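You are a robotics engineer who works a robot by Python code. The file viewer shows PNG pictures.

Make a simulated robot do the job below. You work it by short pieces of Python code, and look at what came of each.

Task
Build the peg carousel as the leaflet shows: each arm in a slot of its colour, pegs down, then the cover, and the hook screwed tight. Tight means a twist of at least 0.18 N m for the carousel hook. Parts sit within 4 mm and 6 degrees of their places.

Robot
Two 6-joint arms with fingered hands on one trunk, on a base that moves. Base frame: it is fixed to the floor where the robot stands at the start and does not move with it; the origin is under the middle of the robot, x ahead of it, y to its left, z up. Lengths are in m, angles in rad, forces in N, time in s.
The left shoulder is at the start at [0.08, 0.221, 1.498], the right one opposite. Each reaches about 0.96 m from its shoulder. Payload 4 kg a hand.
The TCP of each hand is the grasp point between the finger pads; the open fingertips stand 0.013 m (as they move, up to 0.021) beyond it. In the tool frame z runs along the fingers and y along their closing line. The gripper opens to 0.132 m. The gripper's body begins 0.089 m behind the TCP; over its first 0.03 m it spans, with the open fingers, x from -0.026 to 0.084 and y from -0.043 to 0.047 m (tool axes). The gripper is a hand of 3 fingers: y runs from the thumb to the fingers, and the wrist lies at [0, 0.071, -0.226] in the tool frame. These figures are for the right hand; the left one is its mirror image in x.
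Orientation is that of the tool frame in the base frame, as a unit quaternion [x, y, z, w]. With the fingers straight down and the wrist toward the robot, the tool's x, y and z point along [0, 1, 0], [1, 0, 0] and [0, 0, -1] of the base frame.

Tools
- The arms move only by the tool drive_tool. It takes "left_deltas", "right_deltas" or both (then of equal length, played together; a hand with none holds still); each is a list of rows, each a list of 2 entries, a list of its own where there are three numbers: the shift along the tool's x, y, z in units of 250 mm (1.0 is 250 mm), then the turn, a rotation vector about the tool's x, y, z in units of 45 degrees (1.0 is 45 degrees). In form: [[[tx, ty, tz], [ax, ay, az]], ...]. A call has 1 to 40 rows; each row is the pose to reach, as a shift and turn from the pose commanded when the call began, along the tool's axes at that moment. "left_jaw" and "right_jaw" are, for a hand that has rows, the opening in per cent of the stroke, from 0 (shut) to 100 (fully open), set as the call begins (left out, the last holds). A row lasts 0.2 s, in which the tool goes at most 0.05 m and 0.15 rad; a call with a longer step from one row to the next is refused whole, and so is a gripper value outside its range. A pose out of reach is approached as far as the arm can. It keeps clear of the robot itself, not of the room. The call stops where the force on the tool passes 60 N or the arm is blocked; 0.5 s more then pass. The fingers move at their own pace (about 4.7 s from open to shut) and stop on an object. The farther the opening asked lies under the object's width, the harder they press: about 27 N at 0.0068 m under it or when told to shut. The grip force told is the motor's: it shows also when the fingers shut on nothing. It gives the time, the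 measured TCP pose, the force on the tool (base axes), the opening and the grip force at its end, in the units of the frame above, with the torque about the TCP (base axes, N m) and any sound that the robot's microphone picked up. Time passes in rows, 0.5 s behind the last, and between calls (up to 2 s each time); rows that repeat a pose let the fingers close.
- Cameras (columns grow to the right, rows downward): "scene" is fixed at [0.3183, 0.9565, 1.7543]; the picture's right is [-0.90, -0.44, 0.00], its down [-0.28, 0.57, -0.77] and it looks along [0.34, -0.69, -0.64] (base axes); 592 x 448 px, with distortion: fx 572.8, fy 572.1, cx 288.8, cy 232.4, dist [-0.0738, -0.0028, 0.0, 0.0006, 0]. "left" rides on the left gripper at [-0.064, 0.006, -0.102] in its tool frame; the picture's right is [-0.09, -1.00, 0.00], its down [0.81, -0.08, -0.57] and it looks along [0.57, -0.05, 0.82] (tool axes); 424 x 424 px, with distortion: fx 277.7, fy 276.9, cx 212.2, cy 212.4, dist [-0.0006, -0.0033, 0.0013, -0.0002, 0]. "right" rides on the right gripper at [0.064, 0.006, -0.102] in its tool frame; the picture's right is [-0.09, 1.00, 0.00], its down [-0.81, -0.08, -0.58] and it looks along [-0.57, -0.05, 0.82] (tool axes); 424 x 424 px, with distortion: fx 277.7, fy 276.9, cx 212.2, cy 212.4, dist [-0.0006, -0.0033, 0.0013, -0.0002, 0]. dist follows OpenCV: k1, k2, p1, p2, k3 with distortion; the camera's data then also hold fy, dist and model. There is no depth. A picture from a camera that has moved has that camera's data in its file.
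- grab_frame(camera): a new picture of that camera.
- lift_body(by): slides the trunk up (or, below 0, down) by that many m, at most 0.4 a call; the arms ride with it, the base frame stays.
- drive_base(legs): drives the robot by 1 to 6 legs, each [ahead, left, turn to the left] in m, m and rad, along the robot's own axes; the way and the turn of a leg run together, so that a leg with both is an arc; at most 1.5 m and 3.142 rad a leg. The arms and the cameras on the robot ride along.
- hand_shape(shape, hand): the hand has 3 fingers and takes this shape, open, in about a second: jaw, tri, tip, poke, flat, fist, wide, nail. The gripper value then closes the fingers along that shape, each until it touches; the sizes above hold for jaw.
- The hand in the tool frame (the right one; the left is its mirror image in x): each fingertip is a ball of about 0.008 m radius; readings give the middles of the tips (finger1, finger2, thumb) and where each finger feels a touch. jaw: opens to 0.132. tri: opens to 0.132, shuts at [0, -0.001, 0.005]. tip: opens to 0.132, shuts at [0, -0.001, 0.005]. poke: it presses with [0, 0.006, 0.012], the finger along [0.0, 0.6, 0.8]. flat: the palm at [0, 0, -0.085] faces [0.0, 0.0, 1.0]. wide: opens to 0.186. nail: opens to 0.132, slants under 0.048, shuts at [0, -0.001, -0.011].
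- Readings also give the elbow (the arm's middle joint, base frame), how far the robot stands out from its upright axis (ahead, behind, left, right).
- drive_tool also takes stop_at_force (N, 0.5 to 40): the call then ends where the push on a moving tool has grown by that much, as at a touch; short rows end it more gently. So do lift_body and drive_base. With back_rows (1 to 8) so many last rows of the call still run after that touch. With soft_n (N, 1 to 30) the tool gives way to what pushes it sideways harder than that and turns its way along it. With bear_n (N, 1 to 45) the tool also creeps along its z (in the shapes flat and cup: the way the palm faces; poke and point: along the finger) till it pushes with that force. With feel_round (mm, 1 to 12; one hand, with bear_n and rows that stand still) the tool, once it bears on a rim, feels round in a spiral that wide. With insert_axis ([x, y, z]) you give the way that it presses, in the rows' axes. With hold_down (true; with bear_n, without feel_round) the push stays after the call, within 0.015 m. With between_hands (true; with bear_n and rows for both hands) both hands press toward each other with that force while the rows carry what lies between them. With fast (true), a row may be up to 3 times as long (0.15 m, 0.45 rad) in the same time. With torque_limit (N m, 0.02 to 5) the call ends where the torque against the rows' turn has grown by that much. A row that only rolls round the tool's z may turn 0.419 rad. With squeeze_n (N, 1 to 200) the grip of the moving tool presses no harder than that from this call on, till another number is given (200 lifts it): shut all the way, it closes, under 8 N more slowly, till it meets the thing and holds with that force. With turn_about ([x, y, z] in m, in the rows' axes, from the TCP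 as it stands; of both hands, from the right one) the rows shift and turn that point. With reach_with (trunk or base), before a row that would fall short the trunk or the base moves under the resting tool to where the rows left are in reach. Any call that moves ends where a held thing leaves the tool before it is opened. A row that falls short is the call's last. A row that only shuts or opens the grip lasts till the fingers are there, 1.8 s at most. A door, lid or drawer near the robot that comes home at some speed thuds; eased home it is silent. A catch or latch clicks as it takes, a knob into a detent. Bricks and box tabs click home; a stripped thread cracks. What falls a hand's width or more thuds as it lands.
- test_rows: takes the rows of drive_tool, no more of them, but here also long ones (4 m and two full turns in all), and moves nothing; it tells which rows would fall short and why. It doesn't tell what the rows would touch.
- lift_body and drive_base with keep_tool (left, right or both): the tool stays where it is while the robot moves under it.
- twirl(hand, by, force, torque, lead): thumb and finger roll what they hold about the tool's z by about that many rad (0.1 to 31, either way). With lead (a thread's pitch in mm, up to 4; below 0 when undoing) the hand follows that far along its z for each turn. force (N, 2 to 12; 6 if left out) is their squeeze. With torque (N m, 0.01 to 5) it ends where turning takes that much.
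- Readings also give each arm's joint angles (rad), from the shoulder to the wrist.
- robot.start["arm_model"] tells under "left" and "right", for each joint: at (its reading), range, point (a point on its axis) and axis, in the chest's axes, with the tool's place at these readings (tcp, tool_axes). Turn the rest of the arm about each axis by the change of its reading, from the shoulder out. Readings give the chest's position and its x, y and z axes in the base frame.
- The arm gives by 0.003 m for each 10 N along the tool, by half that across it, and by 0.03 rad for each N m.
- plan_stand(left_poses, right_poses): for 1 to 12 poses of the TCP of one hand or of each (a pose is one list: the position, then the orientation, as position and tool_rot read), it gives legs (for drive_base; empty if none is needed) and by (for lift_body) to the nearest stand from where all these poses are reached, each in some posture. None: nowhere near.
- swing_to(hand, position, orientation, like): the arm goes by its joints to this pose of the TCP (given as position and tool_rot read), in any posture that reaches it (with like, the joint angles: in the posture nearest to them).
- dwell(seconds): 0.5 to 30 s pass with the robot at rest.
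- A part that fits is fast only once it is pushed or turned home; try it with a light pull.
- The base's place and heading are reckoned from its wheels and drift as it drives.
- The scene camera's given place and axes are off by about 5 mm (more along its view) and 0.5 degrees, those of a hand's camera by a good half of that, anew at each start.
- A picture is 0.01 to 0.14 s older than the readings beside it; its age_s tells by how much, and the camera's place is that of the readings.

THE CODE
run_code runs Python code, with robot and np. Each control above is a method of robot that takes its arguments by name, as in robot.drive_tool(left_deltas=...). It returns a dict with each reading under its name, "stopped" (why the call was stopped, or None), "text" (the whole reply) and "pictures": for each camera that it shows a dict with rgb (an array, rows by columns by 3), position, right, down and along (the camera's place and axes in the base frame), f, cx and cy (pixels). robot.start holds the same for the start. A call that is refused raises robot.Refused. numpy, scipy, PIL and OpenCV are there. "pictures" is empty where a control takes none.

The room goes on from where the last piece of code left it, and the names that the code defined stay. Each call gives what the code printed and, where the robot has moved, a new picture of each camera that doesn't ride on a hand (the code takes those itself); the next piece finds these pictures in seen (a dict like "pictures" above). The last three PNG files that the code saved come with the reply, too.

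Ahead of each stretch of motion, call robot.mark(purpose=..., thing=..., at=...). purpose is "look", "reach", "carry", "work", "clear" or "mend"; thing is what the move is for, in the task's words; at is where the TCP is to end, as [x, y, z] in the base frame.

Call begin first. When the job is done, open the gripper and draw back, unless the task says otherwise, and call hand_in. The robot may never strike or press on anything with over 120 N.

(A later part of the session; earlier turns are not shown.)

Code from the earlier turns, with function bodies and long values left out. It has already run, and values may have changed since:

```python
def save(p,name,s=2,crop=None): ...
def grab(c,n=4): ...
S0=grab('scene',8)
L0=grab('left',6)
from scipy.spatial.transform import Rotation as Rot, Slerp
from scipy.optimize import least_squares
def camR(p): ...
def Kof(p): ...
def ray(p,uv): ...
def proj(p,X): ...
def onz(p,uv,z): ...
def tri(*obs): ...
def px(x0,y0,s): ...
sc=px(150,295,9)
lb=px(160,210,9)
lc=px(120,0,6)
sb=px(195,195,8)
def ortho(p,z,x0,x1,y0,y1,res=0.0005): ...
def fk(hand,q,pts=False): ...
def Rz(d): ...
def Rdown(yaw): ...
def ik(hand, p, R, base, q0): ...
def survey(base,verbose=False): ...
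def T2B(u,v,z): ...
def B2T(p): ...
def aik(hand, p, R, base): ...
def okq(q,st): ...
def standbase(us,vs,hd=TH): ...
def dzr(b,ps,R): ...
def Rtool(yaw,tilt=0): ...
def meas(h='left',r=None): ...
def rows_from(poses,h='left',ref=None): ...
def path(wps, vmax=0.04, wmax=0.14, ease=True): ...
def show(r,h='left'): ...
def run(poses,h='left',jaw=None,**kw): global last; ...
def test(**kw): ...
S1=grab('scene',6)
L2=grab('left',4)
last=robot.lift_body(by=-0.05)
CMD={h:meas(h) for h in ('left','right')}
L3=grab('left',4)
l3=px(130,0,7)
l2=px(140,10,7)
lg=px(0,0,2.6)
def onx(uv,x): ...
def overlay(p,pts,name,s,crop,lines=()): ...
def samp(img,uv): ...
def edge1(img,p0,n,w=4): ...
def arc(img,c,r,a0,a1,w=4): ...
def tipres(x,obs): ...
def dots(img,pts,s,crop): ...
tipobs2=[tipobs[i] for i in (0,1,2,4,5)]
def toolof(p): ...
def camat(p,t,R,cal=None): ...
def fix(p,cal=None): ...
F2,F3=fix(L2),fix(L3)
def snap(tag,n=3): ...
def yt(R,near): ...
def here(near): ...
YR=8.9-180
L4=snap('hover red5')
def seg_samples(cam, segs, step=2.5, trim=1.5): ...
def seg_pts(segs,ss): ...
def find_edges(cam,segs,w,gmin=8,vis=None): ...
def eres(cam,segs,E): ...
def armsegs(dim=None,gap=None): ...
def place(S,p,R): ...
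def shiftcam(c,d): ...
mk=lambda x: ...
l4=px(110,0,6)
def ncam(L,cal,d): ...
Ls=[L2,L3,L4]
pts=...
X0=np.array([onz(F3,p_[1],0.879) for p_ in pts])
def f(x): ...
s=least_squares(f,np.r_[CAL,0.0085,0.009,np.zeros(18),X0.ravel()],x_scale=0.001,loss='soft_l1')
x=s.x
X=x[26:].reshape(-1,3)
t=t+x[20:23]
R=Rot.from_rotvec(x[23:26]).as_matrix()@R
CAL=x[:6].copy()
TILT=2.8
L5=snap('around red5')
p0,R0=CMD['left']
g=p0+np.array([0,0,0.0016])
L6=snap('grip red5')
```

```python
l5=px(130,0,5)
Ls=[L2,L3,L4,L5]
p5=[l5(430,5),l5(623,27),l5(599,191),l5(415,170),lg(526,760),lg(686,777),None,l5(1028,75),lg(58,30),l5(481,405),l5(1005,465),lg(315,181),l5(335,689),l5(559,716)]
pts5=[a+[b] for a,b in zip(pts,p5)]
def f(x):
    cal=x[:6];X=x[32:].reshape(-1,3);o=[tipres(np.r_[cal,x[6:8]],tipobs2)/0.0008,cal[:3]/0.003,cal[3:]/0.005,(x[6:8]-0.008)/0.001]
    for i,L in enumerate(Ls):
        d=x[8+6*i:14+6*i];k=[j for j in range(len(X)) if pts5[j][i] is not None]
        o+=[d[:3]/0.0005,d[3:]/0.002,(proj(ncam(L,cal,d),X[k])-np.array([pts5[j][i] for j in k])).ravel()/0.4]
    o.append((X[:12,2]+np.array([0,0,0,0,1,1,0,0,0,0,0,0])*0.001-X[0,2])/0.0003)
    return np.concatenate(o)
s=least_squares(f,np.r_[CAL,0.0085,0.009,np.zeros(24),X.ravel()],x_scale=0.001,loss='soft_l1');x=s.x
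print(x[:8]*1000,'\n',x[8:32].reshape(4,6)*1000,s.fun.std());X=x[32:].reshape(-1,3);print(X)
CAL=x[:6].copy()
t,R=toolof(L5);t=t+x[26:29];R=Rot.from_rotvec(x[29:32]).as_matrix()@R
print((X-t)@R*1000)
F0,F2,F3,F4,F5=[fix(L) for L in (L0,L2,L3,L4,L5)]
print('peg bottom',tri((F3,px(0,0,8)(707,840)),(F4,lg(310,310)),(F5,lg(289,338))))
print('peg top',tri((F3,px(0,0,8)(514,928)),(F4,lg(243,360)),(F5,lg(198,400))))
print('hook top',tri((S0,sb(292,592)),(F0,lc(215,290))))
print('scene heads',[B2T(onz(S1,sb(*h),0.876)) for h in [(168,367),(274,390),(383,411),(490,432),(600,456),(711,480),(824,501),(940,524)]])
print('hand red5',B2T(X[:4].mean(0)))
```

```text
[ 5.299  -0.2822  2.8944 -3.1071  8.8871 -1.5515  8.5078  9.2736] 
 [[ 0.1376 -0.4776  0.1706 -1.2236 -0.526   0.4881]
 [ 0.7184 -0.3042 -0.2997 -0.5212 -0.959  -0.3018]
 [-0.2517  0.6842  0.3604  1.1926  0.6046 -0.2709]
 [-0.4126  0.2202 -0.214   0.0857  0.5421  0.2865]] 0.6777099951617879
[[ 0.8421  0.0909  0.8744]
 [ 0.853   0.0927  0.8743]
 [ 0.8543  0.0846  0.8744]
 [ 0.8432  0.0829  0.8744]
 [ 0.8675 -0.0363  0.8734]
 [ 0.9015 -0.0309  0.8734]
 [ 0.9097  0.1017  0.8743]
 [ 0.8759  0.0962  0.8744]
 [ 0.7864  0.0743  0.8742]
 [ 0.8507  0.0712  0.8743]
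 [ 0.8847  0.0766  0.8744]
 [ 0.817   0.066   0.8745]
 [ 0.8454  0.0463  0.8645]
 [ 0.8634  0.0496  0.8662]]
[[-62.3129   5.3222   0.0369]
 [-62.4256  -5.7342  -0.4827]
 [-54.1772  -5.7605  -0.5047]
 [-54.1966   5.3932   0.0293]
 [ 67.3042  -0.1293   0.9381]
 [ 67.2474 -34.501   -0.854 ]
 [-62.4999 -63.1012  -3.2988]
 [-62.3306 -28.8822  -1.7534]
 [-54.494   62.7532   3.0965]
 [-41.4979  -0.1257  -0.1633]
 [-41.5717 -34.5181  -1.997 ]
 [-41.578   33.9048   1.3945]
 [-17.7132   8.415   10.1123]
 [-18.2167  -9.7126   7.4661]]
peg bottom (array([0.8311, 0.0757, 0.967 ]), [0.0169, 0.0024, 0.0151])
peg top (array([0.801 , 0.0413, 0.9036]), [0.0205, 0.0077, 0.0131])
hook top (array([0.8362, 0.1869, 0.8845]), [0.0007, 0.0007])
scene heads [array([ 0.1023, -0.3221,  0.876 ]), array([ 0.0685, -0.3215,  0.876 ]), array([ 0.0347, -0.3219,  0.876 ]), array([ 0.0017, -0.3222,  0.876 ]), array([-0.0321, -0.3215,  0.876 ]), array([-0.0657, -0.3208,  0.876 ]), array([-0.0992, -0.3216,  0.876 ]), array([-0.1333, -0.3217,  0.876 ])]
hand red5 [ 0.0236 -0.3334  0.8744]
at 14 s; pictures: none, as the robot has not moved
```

```python
HD=np.array([0.038,0.033,0.0235,0.006,0.003])  # apothem, wall inner, pocket inner, pocket half width, slot half width
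T8=np.tan(np.pi/8)
def hubsegs(hd=None,ks=range(8)):
    A,B,C,pw,sw=HD if hd is None else hd;S=[]
    for k in ks:
        s0=[([C,-pw,0],[C,pw,0])]
        for s in (1,-1):
            s0+=[([A,s*sw,0],[A,s*A*T8,0]),([B,s*sw,0],[B,s*B*T8,0]),([A,s*sw,0],[B,s*sw,0]),([B,s*pw,0],[C,s*pw,0])]
        s0+=[([A,A*T8,0],[B,B*T8,0])]
        S+=list(np.array(s0)@Rz(45*k).T)
    return np.array(S)
cs=[(sc(450,343),lb(258,475)),(sc(582,372),lb(493,560)),(sc(640,478),lb(678,765)),(sc(590,598),lb(678,948)),(sc(443,648),lb(510,1000)),(sc(308,395),lb(120,570)),(sc(248,513),lb(145,740))]
C=np.array([tri((S0,a),(F0,b))[0] for a,b in cs]);print(C)
for nm,c,j in (('scene',S0,0),('hand',F0,1)):
    Q=np.array([onz(c,p_[j],0.894) for p_ in cs]);ang=np.array([22.5,-22.5,-67.5,-112.5,-157.5,67.5,112.5])
    s=least_squares(lambda x:(x[:2]+x[2]*np.stack([np.cos(np.radians(ang+x[3]-90)),np.sin(np.radians(ang+x[3]-90))],1)-Q[:,:2]).ravel()*1000,[0.77,0.41,0.04,9])
    print(nm,s.x,s.x[2]*np.cos(np.pi/8),B2T(np.r_[s.x[:2],0]),s.fun.std())
    overlay(c,[],'a.png' if j==0 else 'b.png',14 if j==0 else 11,(170,325,230,385) if j==0 else (168,243,252,328),place(hubsegs(),np.r_[s.x[:2],0.894],Rz(s.x[3]-90)))
```

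```text
[[0.7916 0.3801 0.8947]
 [0.7606 0.3749 0.8956]
 [0.7348 0.3935 0.8951]
 [0.729  0.4246 0.8946]
 [0.7485 0.4497 0.8959]
 [0.8102 0.4069 0.896 ]
 [0.8052 0.4381 0.895 ]]
scene [0.7727 0.4142 0.0414 9.8584] 0.03829257090968593 [0.0019 0.0009 0.    ] 0.6813041918997473
hand [0.7684 0.4161 0.0419 9.6199] 0.038738944216008195 [-0.0021  0.0035  0.    ] 0.7486235845041985
at 14 s; pictures: a.png, b.png
```

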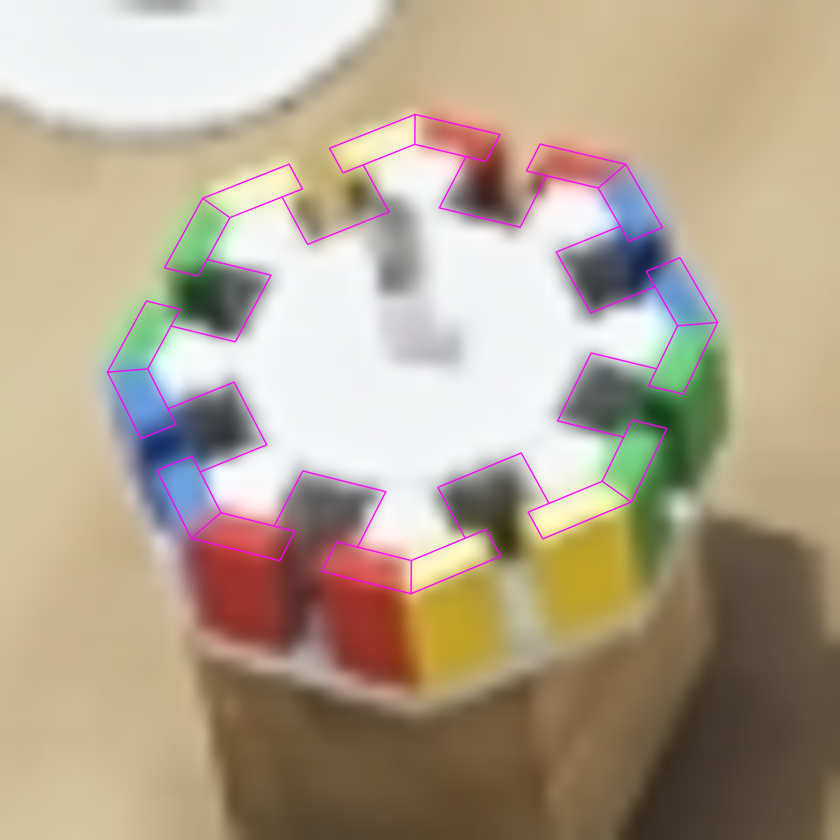

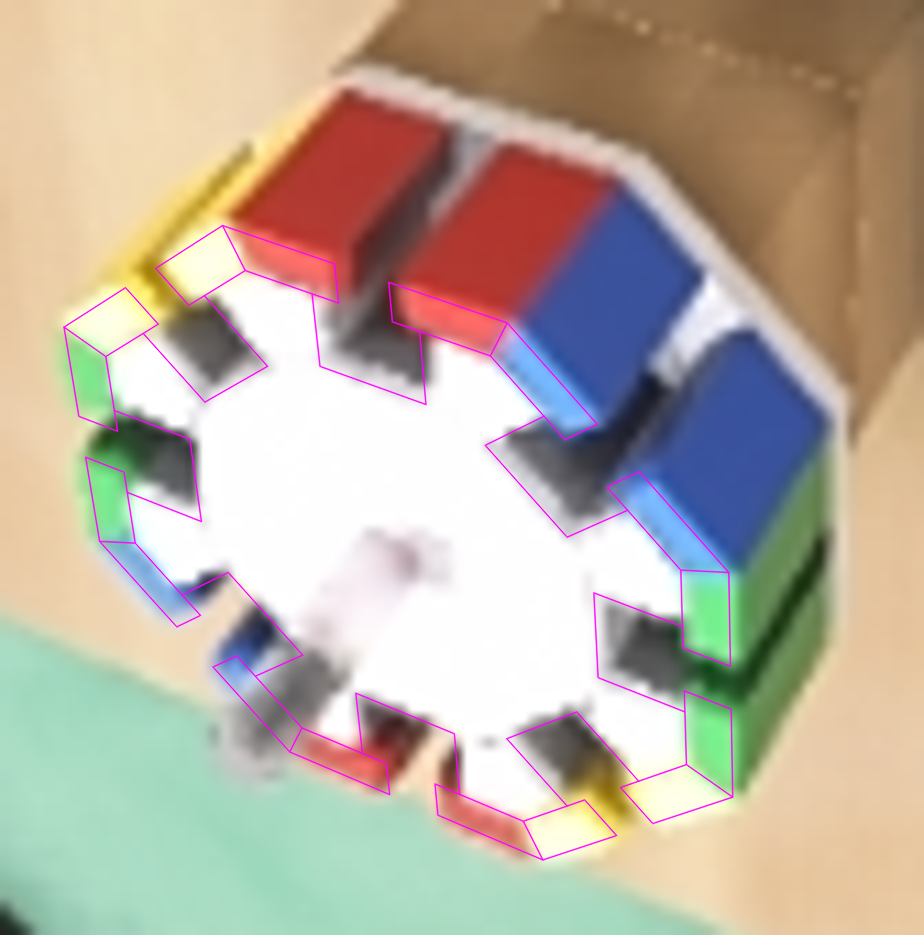

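```python
def f2(x):
    t,R=toolof(L5);t=t+x[26:29];R=Rot.from_rotvec(x[29:32]).as_matrix()@R
    return np.r_[f(x),(((x[32:].reshape(-1,3)[11]-t)@R)[2]+0.002)/0.0002]
s=least_squares(f2,x,x_scale=0.001);x=s.x;print(x[:8]*1000);CAL=x[:6].copy();X=x[32:].reshape(-1,3)
RED5=X[:4].mean(0);print(RED5,B2T(RED5))
F0,F2,F3,F4,F5=[fix(L) for L in (L0,L2,L3,L4,L5)]
for nm,o in (('peg bottom',((F3,px(0,0,8)(1027,875)),(F4,lg(310,310)),(F5,lg(289,338)))),('peg top',((F3,px(0,0,8)(893,965)),(F4,lg(243,360)),(F5,lg(198,400)))),('peg top2',((F3,px(0,0,8)(903,1055)),(fix(L6),lg(212,437))))):
    a=tri(*o);print(nm,B2T(a[0])-B2T(RED5),a[1])
HUBC=T2B(-0.009,-0.009,0.896);HYAW=9.3
def slotdir(a): return Rz(HYAW-90+a)[:,0]
g=HUBC+slotdir(0)*0.078;g[2]=0.95
h=here(YR);up=list(h);up[2]=0.935;mid=list(h);mid[:3]=np.array(h[:3])*0.8+g*0.2;mid[2]=0.972;mid[4]=5
mid2=[*(np.array(h[:3])*0.2+g*0.8)[:2],0.968,HYAW-180,8]
pc=path([h,up,mid,mid2,[*g,HYAW-180,8]],vmax=0.035);print(len(pc),test(left_deltas=rows_from(pc)))
def curbase():
    c=last['chest position'];return [c[0]-0.006,c[1],0.17,c[2]-1.4984]
print(aik('left',*pc[-1],curbase()),aik('left',*meas(),curbase()))
```

```text
[ 4.9016 -0.0526  1.5507 -2.2236  7.3185 -1.7108  8.2368  9.0063]
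[0.8479 0.0885 0.8776] [ 0.0234 -0.3327  0.8776]
peg bottom [-0.0658 -0.062  -0.0667] [0.0005, 0.0004, 0.0002]
peg top [-0.0671 -0.059  -0.0234] [0.0009, 0.0006, 0.0003]
peg top2 [-0.0677 -0.0677 -0.0245] [0.0004, 0.0004]
13 every row is in reach
(array([-0.0709,  0.1845,  0.    ,  1.7752, -0.1226, -1.4182, -2.9266]), np.float64(0.2088335987361537)) (array([-0.5864,  0.6573,  0.    ,  0.8152, -0.4976, -1.0235, -2.24  ]), np.float64(0.032514684646457015))
at 14 s; pictures: scene
```

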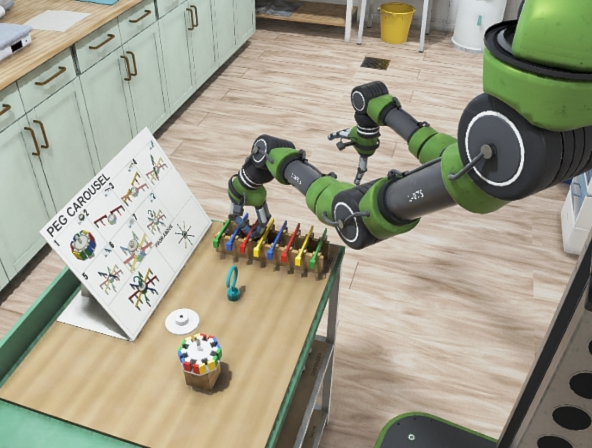

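```python
up[2]=0.948;mid[2]=0.98;mid2[2]=0.976
pc=path([h,up,mid,mid2,[*g,HYAW-180,8]],vmax=0.035)
robot.mark(purpose='carry',thing='red arm',at=g.tolist())
run(pc)
L7=snap('over slot0');print(last['left_fingertips'])
save(L7,'a.png',2.6);save(L7,'b.png',7,(140,0,320,150));save(L7['S'],'c.png',7,(150,240,300,395))
```

```text
stopped: None | t 16.7 pos [0.7747, 0.326, 0.9502] F [0.1, 0.4, -0.6] T [-0.02, 0.0, 0.0] open 0.0029 grip 26.9
   q [-0.08, 0.175, 0.0, 1.798, -0.131, -1.424, -2.916] trunk [-0.7, 0.14] err mm [-1.4778  0.3109  0.2   ] deg [ 0.1  -0.09  0.21]
    left_touch : [[-0.0123, 0.0018, 0.0043], [0.0122, 0.0019, 0.0042], [0.0002, -0.0036, 0.0019]]
    left joints allow a turn about the tool's z of : [0.0, -1.396]
over slot0 3 cam-tcp minus reading mm [-1.1948  0.3905 -1.027 ]
[[-0.0118, 0.0072, 0.0054], [0.0123, 0.0069, 0.005], [0.0004, -0.0076, 0.0012]]
at 17 s; pictures: scene, a.png, b.png, c.png
```

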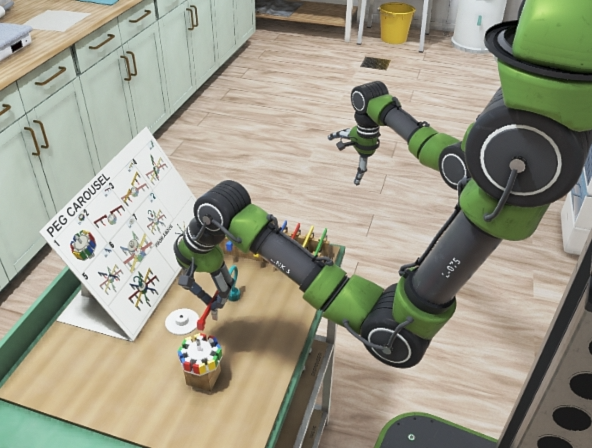

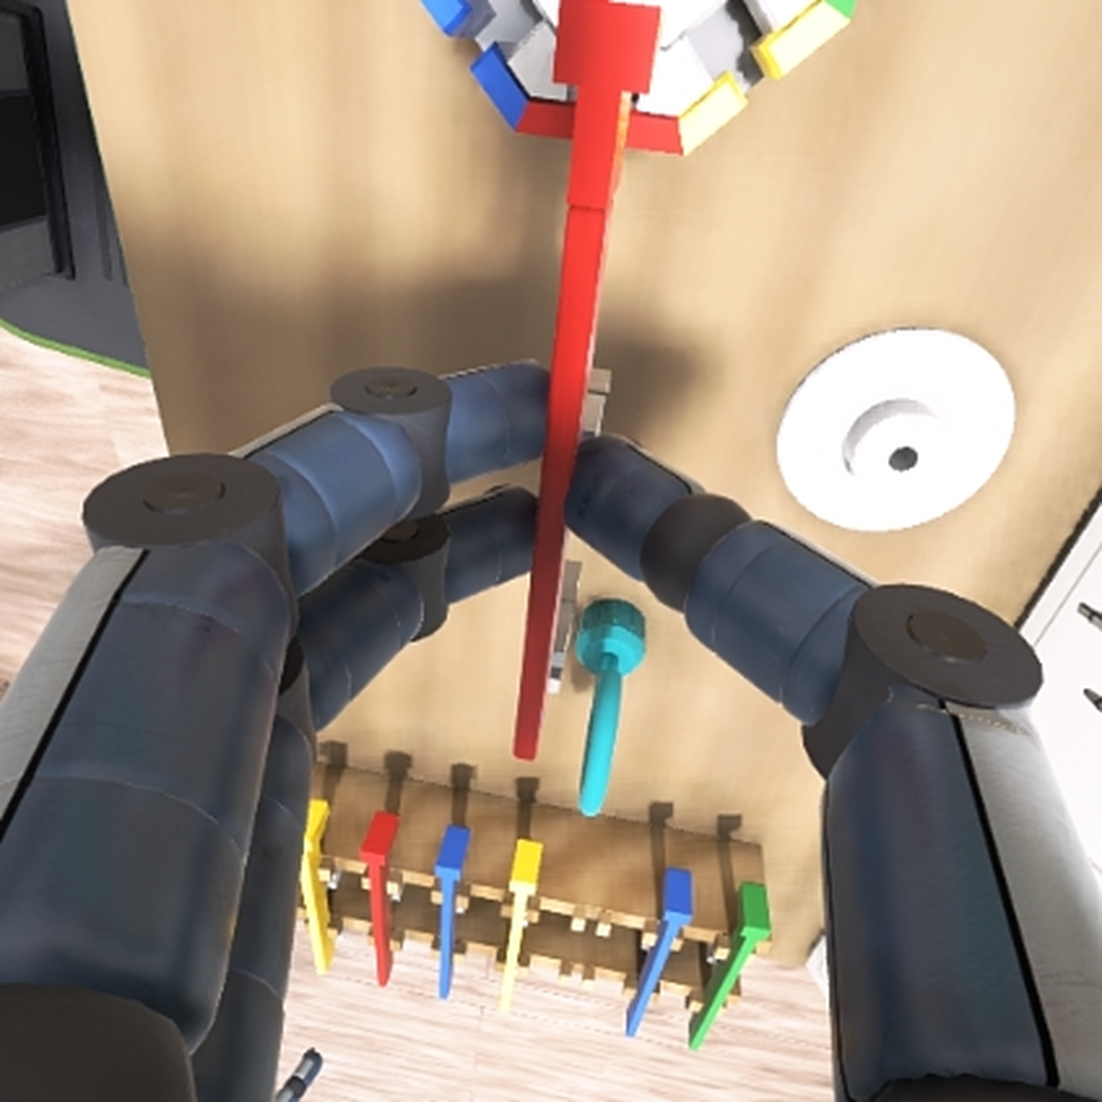

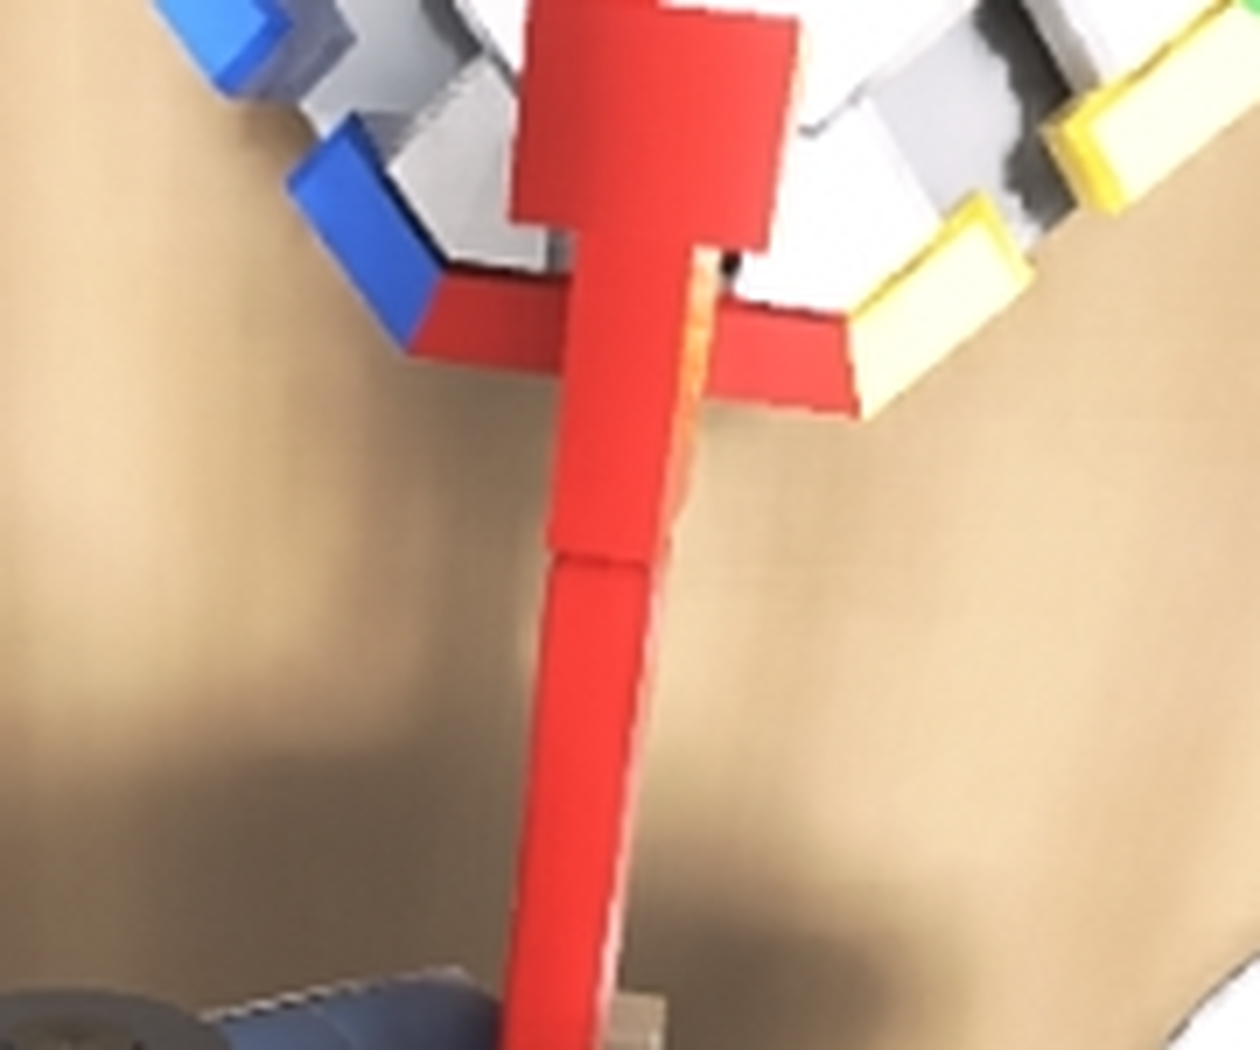

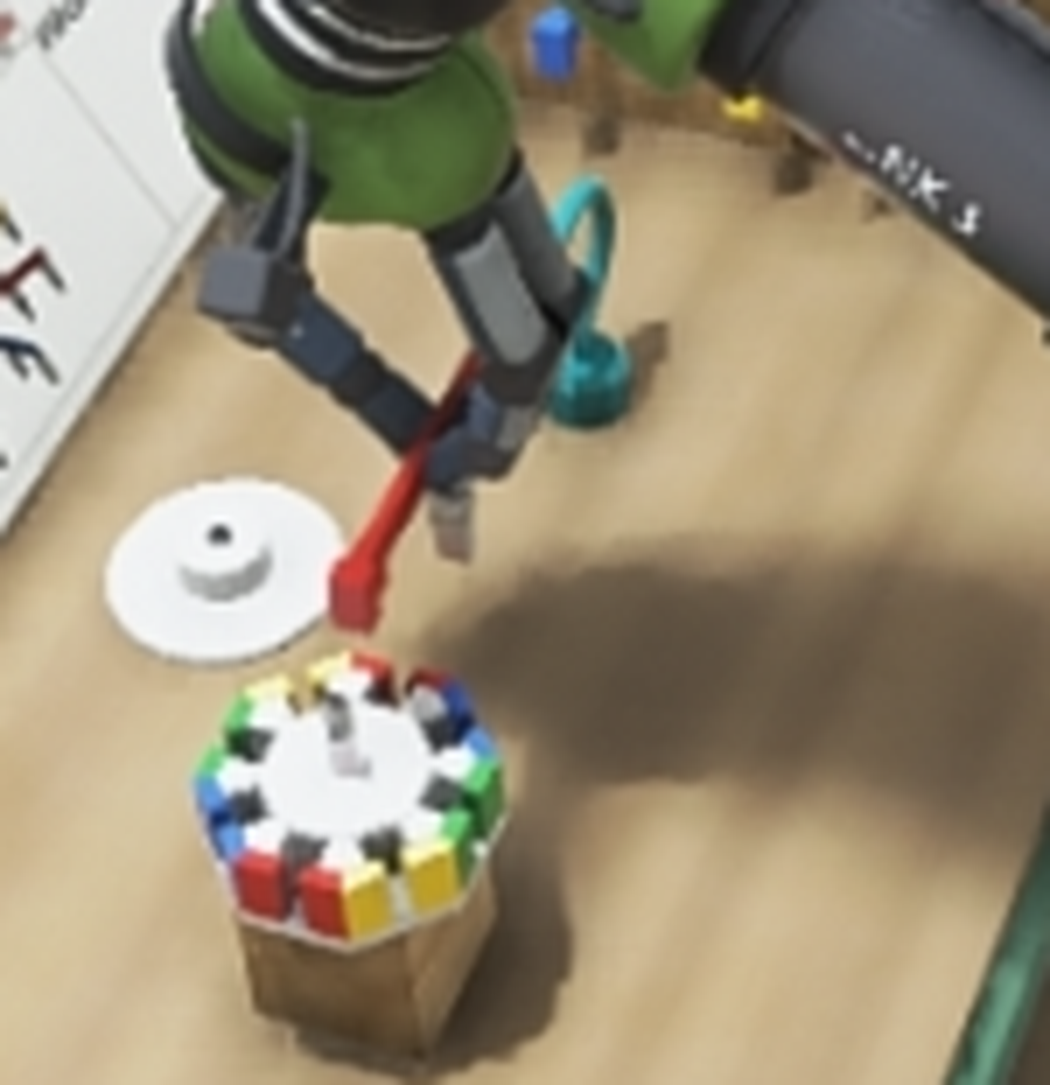

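```python
def online(cam,uv,p,d):
    o,r=ray(cam,uv);A=np.stack([d,-r],1);t=np.linalg.lstsq(A,o-p,rcond=None)[0];return t[0],np.linalg.norm(A@t-(o-p))
C5=ncam(L5,CAL,x[26:32]);ZT=RED5[2]
for nm,a,b in (('blue6 head',l5(985,236),l5(900,209)),('blue6 head',l5(1028,75),l5(932,75)),('blue6 neck',l5(967,460),l5(890,402)),('blue3 head',lg(58,30),lg(146,32)),('blue3 neck',lg(66,152),lg(147,135)),('blue3 bar',lg(66,152),lg(115,143)),('blue6 bar',l5(967,460),l5(917,425))):
    print(nm,online(C5,b,onz(C5,a,ZT),np.array([0,0,-1.])))
DIM=np.array([0.0082,0.0109,0.0049,0.0165,0.0049,0.1235])
xa=np.r_[RED5[:2],np.radians(8.8-90),DIM[[0,1,2,4,5]]]
mk=lambda x:place(armsegs([x[3],x[4],x[5],0.0165,x[6],x[7]]),np.r_[x[:2],ZT],Rz(np.degrees(x[2])))
for w in (3,1.5):
    E=find_edges(C5,mk(xa),w);s=least_squares(lambda x:eres(C5,mk(x),E)/0.4,xa,x_scale=0.001,loss='soft_l1');xa=s.x
print(xa[:2],np.degrees(xa[2])+90,xa[3:]*1000,s.fun.std());DIM=np.array([xa[3],xa[4],xa[5],0.0165,xa[6],xa[7]])
l7=px(140,0,7);F7=fix(L7)
for z in (0.894,0.897):
    Q=np.array([onz(F7,l7(*c),z) for c in [(407,353),(862,420),(447,272),(847,318),(287,188),(228,97),(1035,277),(1115,215)]])
    print(np.array([B2T(q) for q in Q]),np.linalg.norm(Q[0]-Q[1]))
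print('cover hole',tri((F7,lg(902,459)),(shiftcam(S0,np.array([-0.009,-0.012,0])),sc(282,191))))
print('blue6 head',tri((F7,lg(676,905)),(F3,l3(950,340))),'yel4',tri((F7,lg(523,877)),(F3,l3(118,242))))
save(L7,'a.png',7,(170,125,280,305));save(L5,'b.png',7,(170,125,280,305))
```

```text
blue6 head (np.float64(0.0216221671459332), np.float64(5.0798594060305414e-05))
blue6 head (np.float64(0.021383213229667013), np.float64(0.00012080083651118386))
blue6 neck (np.float64(0.021150234914392822), np.float64(0.00018417013640190035))
blue3 head (np.float64(0.019523265733154882), np.float64(1.6071946929437876e-05))
blue3 neck (np.float64(0.01960677964199769), np.float64(6.119065264817953e-05))
blue3 bar (np.float64(0.010945847726663509), np.float64(0.00010950483348259546))
blue6 bar (np.float64(0.012477869589440353), np.float64(0.00024207995004724646))
[0.8478 0.0884] 8.895325458354264 [  7.9763  10.9115   5.0238   4.8841 123.6545] 0.9565987869388429
[[-0.0316 -0.0413  0.894 ]
 [ 0.0007 -0.0418  0.894 ]
 [-0.0291 -0.0361  0.894 ]
 [-0.0015 -0.0359  0.894 ]
 [-0.0405 -0.0324  0.894 ]
 [-0.0447 -0.0277  0.894 ]
 [ 0.0103 -0.0322  0.894 ]
 [ 0.0145 -0.0283  0.894 ]] 0.03227544177263543
[[-0.031  -0.041   0.897 ]
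 [ 0.0006 -0.0415  0.897 ]
 [-0.0286 -0.036   0.897 ]
 [-0.0016 -0.0357  0.897 ]
 [-0.0398 -0.0323  0.897 ]
 [-0.0439 -0.0277  0.897 ]
 [ 0.01   -0.0321  0.897 ]
 [ 0.0142 -0.0282  0.897 ]] 0.031652596151524694
cover hole (array([0.874 , 0.3092, 0.8407]), [0.0017, 0.0017])
blue6 head (array([0.8814, 0.0936, 0.8692]), [0.0007, 0.0007]) yel4 (array([0.8124, 0.0828, 0.8699]), [0.0002, 0.0002])
at 17 s; pictures: a.png, b.png
```

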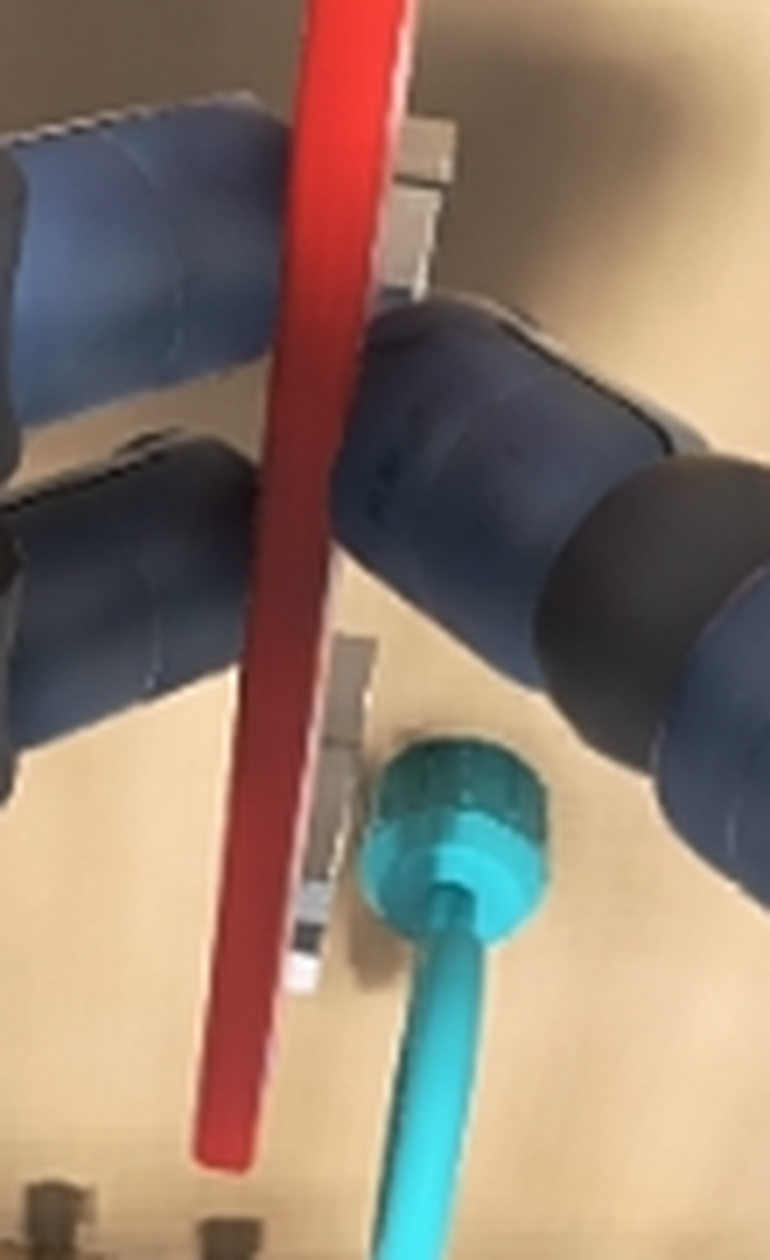

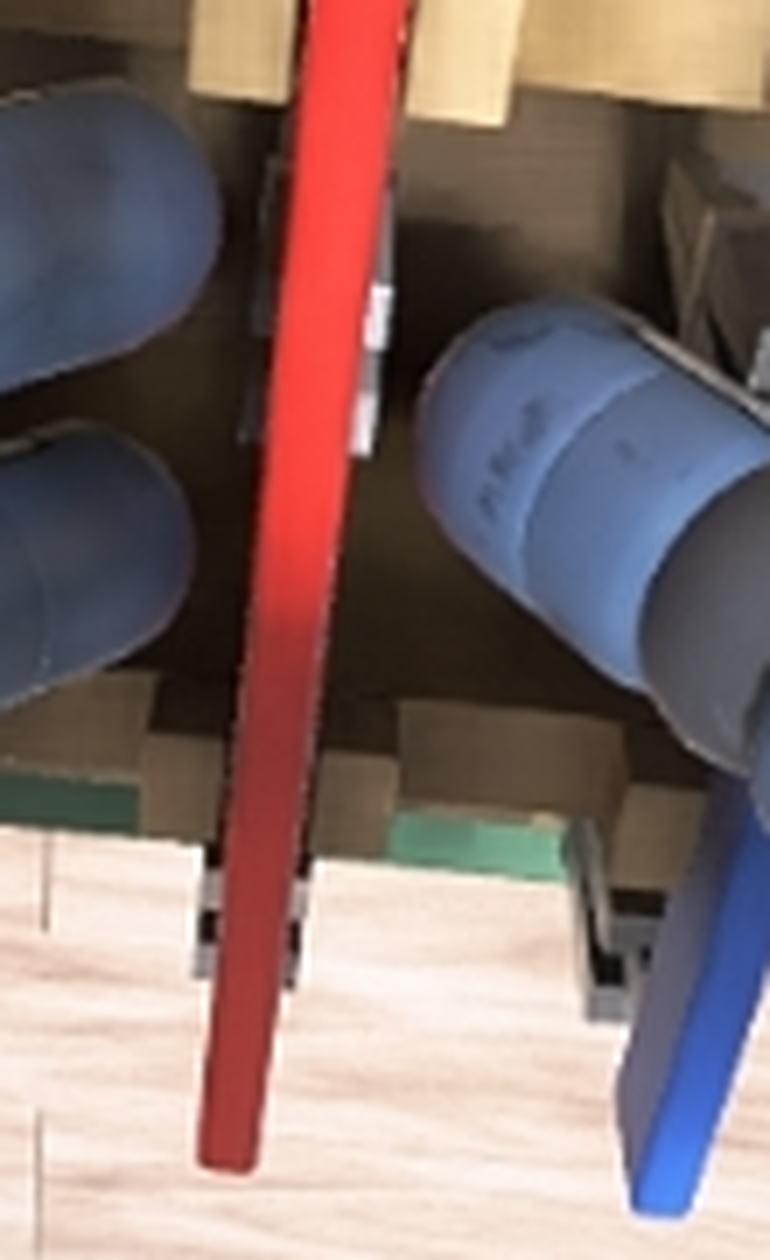

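```python
HH=0.0205
RA0=np.diag([1,-1,-1.])
def toolcam(L): return camat(L,np.zeros(3),np.eye(3))
def heldsegs():
    a,b,wn,xn,wb,Lt=DIM;zb=-0.001;zl=-0.012
    S=[([-a/2,-b/2,0],[-a/2,b/2,0]),([Lt,-wb/2,zb],[Lt,wb/2,zb])]
    for s in (1,-1): S+=[([a/2,s*b/2,0],[a/2,s*(wn/2+0.001),0])]
    S+=[([-a/2,-b/2,0],[a/2,-b/2,0]),([a/2,-wn/2,0],[xn,-wn/2,0]),([xn+0.001,-wb/2,zb],[0.045,-wb/2,zb]),([0.05,-wb/2,zb],[Lt,-wb/2,zb])]
    S+=[([a/2+0.002,wn/2,-HH],[xn,wn/2,-HH]),([0.022,wb/2,zl],[0.038,wb/2,zl]),([0.108,wb/2,zl],[Lt,wb/2,zl])]
    return np.array(S)
PEG=np.array([[0.0600,0.0049,-0.0667],[0.1165,0.0049,-0.0667]])
def apose(x): return x[:3],Rot.from_rotvec(x[3:6]).as_matrix()@RA0
def fitheld(L,pegpx,x0):
    c=toolcam(L);x=np.array(x0,float);mk=lambda x:place(heldsegs(),*apose(x))
    for w in (3,2,1.2):
        E=find_edges(c,mk(x),w)
        fn=lambda x:np.r_[eres(c,mk(x),E)/0.4,((proj(c,place(PEG,*apose(x)))-pegpx)/np.array([0.2,3])).ravel(),(x[2]-x0[2])/0.0005]
        s=least_squares(fn,x,x_scale=0.001,loss='soft_l1');x=s.x
    print('held: head',x[:3]*1000,'rot',np.degrees(x[3:6]),'rms',s.fun.std().round(2),'peg res',(proj(c,place(PEG,*apose(x)))-pegpx).ravel())
    return x
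lp=px(170,125,7)
XH=fitheld(L7,np.array([lp(457,120),lp(378,637)]),[-0.059,0,-0.003,np.radians(10),0,0])
def rimsegs(ks,hd=None):
    A,B=(HD if hd is None else hd)[:2];S=[]
    for k in ks:
        s0=[([A,s*0.005,0],[A,s*A*T8,0]) for s in (1,-1)]+[([A,A*T8,0],[B,B*T8,0])]
        S+=list(np.array(s0)@Rz(45*k).T)
    return np.array(S)
def fithub(c,x0,ks,zs=0.003,ws=(4,2,1.5)):
    x=np.array(x0,float);mk=lambda x:place(rimsegs(ks),x[:3],Rz(np.degrees(x[3])-90))
    for w in ws:
        E=find_edges(c,mk(x),w);s=least_squares(lambda x:np.r_[eres(c,mk(x),E)/0.4,(x[2]-x0[2])/zs],x,x_scale=0.001,loss='soft_l1');x=s.x
    print('hub',x[:3],B2T(x[:3]),'yaw',np.degrees(x[3]).round(2),'rms',s.fun.std().round(2),len(E[0]));return x
HD[0]=0.0385
XB=fithub(F7,np.r_[T2B(-0.0146,-0.003,0.896),np.radians(8.6)],(-2,-1,0,1))
t,R=toolof(L7);pa,Ra=apose(XH)
overlay(F7,[],'a.png',7,(150,0,335,110),list(place(hubsegs(ks=(-1,0,1)),XB[:3],Rz(np.degrees(XB[3])-90)))+list(place(heldsegs(),t+R@pa,R@Ra)))
overlay(F7,place(PEG,t+R@pa,R@Ra),'b.png',7,(170,125,280,305),list(place(heldsegs(),t+R@pa,R@Ra)))
print('arm world rot vs slot',np.degrees(Rot.from_matrix(Rz(np.degrees(XB[3])-90).T@R@Ra).as_rotvec()))
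```

```text
held: head [-59.3407   0.2739  -4.5768] rot [ 7.8133 -0.7256  0.175 ] rms 1.15 peg res [ 0.6588 -3.2852  0.5506 -2.2105]
hub [0.7568 0.4079 0.8974] [-0.0148 -0.0028  0.8974] yaw 8.82 rms 0.45 64
arm world rot vs slot [-0.2244  0.7003  0.4936]
at 17 s; pictures: a.png, b.png
```

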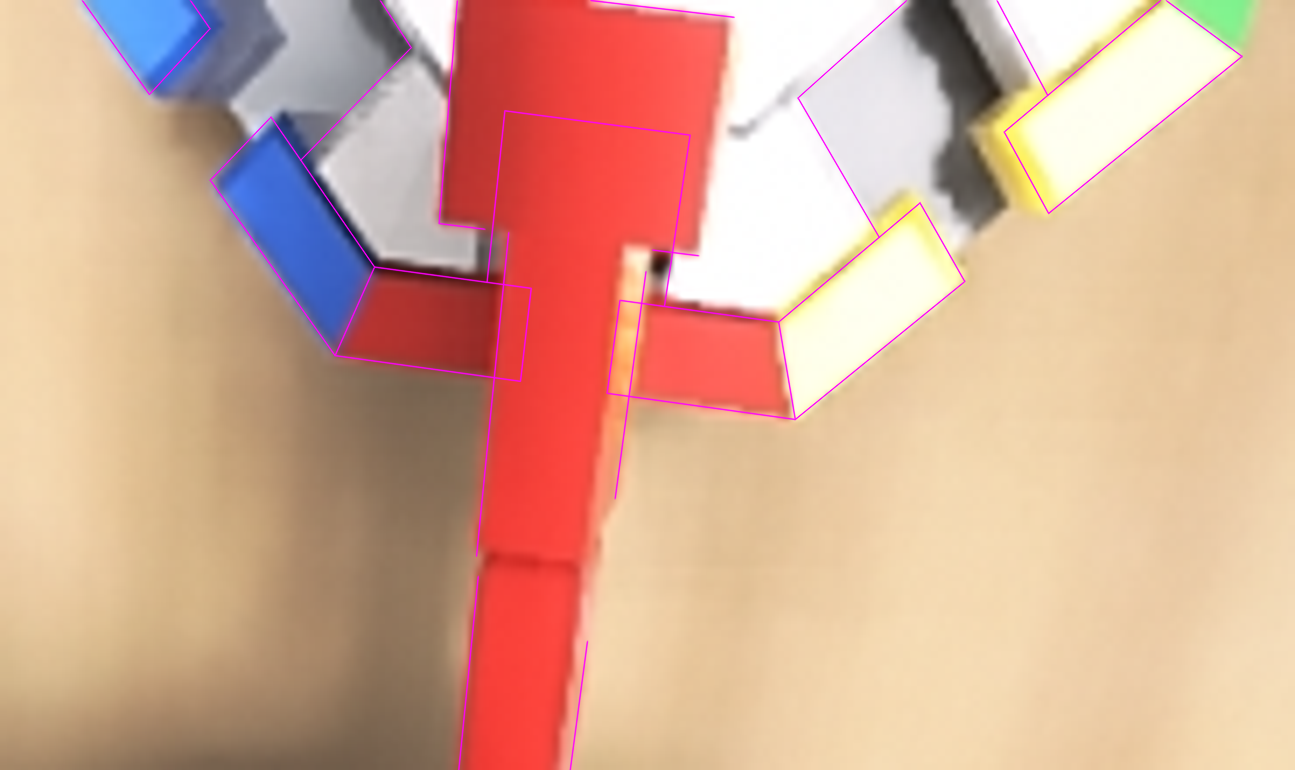

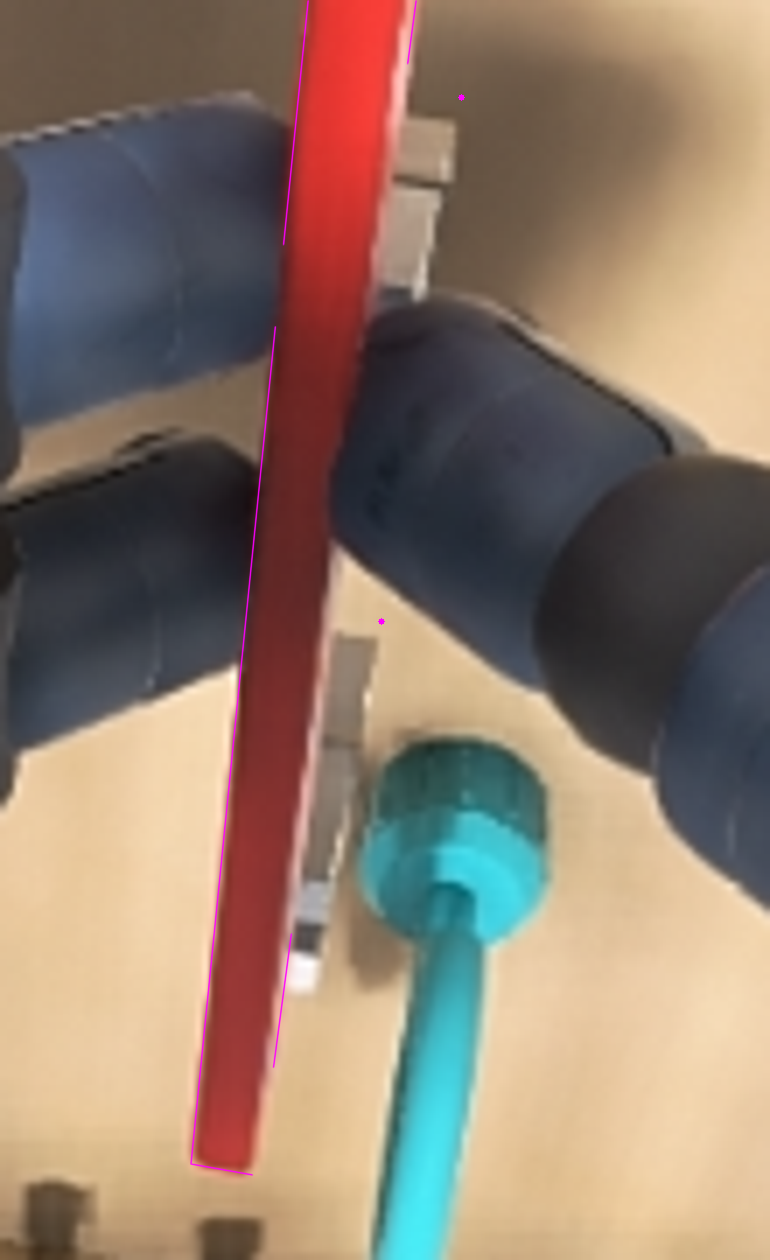

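```python
PEG[:,0]+=0.002
HD[:]=[0.0385,0.033,0.023,0.006,0.003];RP=0.0276
def slotpose(XB,a,XH,above):
    Rs=Rz(np.degrees(XB[3])-90+a);ph=XB[:3]+Rs[:,0]*RP+np.array([0,0,HH+above])
    pa,Ra=apose(XH);R=Rs@Ra.T;return ph-R@pa,R
def lin(p1,R1,step=0.02,wmax=0.12,n=None):
    p0,R0=CMD['left'];rv=Rot.from_matrix(R1@R0.T).as_rotvec()
    n=n or max(int(np.ceil(max(np.linalg.norm(p1-p0)/step,np.linalg.norm(rv)/wmax))),1)
    return [(p0+(p1-p0)*(i+1)/n,Rot.from_rotvec(rv*(i+1)/n).as_matrix()@R0) for i in range(n)]
def rel(L,p,R):
    # a pose found in picture L, as a command (picture's pose noise taken out)
    t,Rt=toolof(L);pc_,Rc=L['cmd'];return pc_+Rc@Rt.T@(p-t),Rc@Rt.T@R
def report(L,XB,a,XH):
    t,R=toolof(L);pa,Ra=apose(XH);Rs=Rz(np.degrees(XB[3])-90+a)
    d=Rs.T@(t+R@(pa+Ra@np.array([0,0,-HH]))-XB[:3])-[RP,0,0]
    print('foot bottom vs pocket (radial, side, up) mm',d*1000,'rot',np.degrees(Rot.from_matrix(Rs.T@R@Ra).as_rotvec()))
    k=int(round(a/45))
    overlay(fix(L),[],'a.png',6,(125,0,345,110),list(place(hubsegs(ks=(k-1,k,k+1)),XB[:3],Rz(np.degrees(XB[3])-90)))+list(place(heldsegs(),t+R@pa,R@Ra)))
g,Rg=rel(L7,*slotpose(XB,0,XH,0.004))
robot.mark(purpose='carry',thing='red arm',at=g.tolist())
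run(lin(g,Rg,0.012))
L8=snap('hover slot0')
XH=fitheld(L8,np.array([lp(457,120),lp(378,637)]),XH)
XB8=fithub(fix(L8),XB,(-1,0,1));report(L8,XB8,0,XH)
save(L8,'b.png',6,(125,0,345,110));save(L8['S'],'c.png',11,(160,300,250,390))
```

```text
stopped: None | t 17.7 pos [0.7712, 0.3225, 0.9178] F [-0.3, -0.4, -0.8] T [0.0, -0.02, -0.01] open 0.0029 grip 26.7
   q [-0.082, 0.147, 0.0, 1.742, -0.119, -1.335, -2.908] trunk [-0.7, 0.14] err mm [-1.5322  1.2942 -1.1223] deg [0.09 0.01 0.18]
    left_touch : [[-0.0115, 0.0019, 0.0036], [0.012, 0.0019, 0.0038], [-0.0001, -0.0025, 0.0026]]
    left joints allow a turn about the tool's z of : [0.0, -1.396]
hover slot0 4 cam-tcp minus reading mm [-1.0375  0.5138  0.2921]
held: head [-59.3934   0.3102  -5.4448] rot [ 7.9477 -1.0917  0.1834] rms 0.88 peg res [ 0.5719 -0.5554  0.5134 -0.4067]
hub [0.7565 0.407  0.8968] [-0.0152 -0.0036  0.8968] yaw 8.78 rms 0.38 71
foot bottom vs pocket (radial, side, up) mm [-2.1266  0.8695  5.4156] rot [ 0.1023  0.3174 -0.0152]
at 18 s; pictures: scene, a.png, b.png, c.png
```

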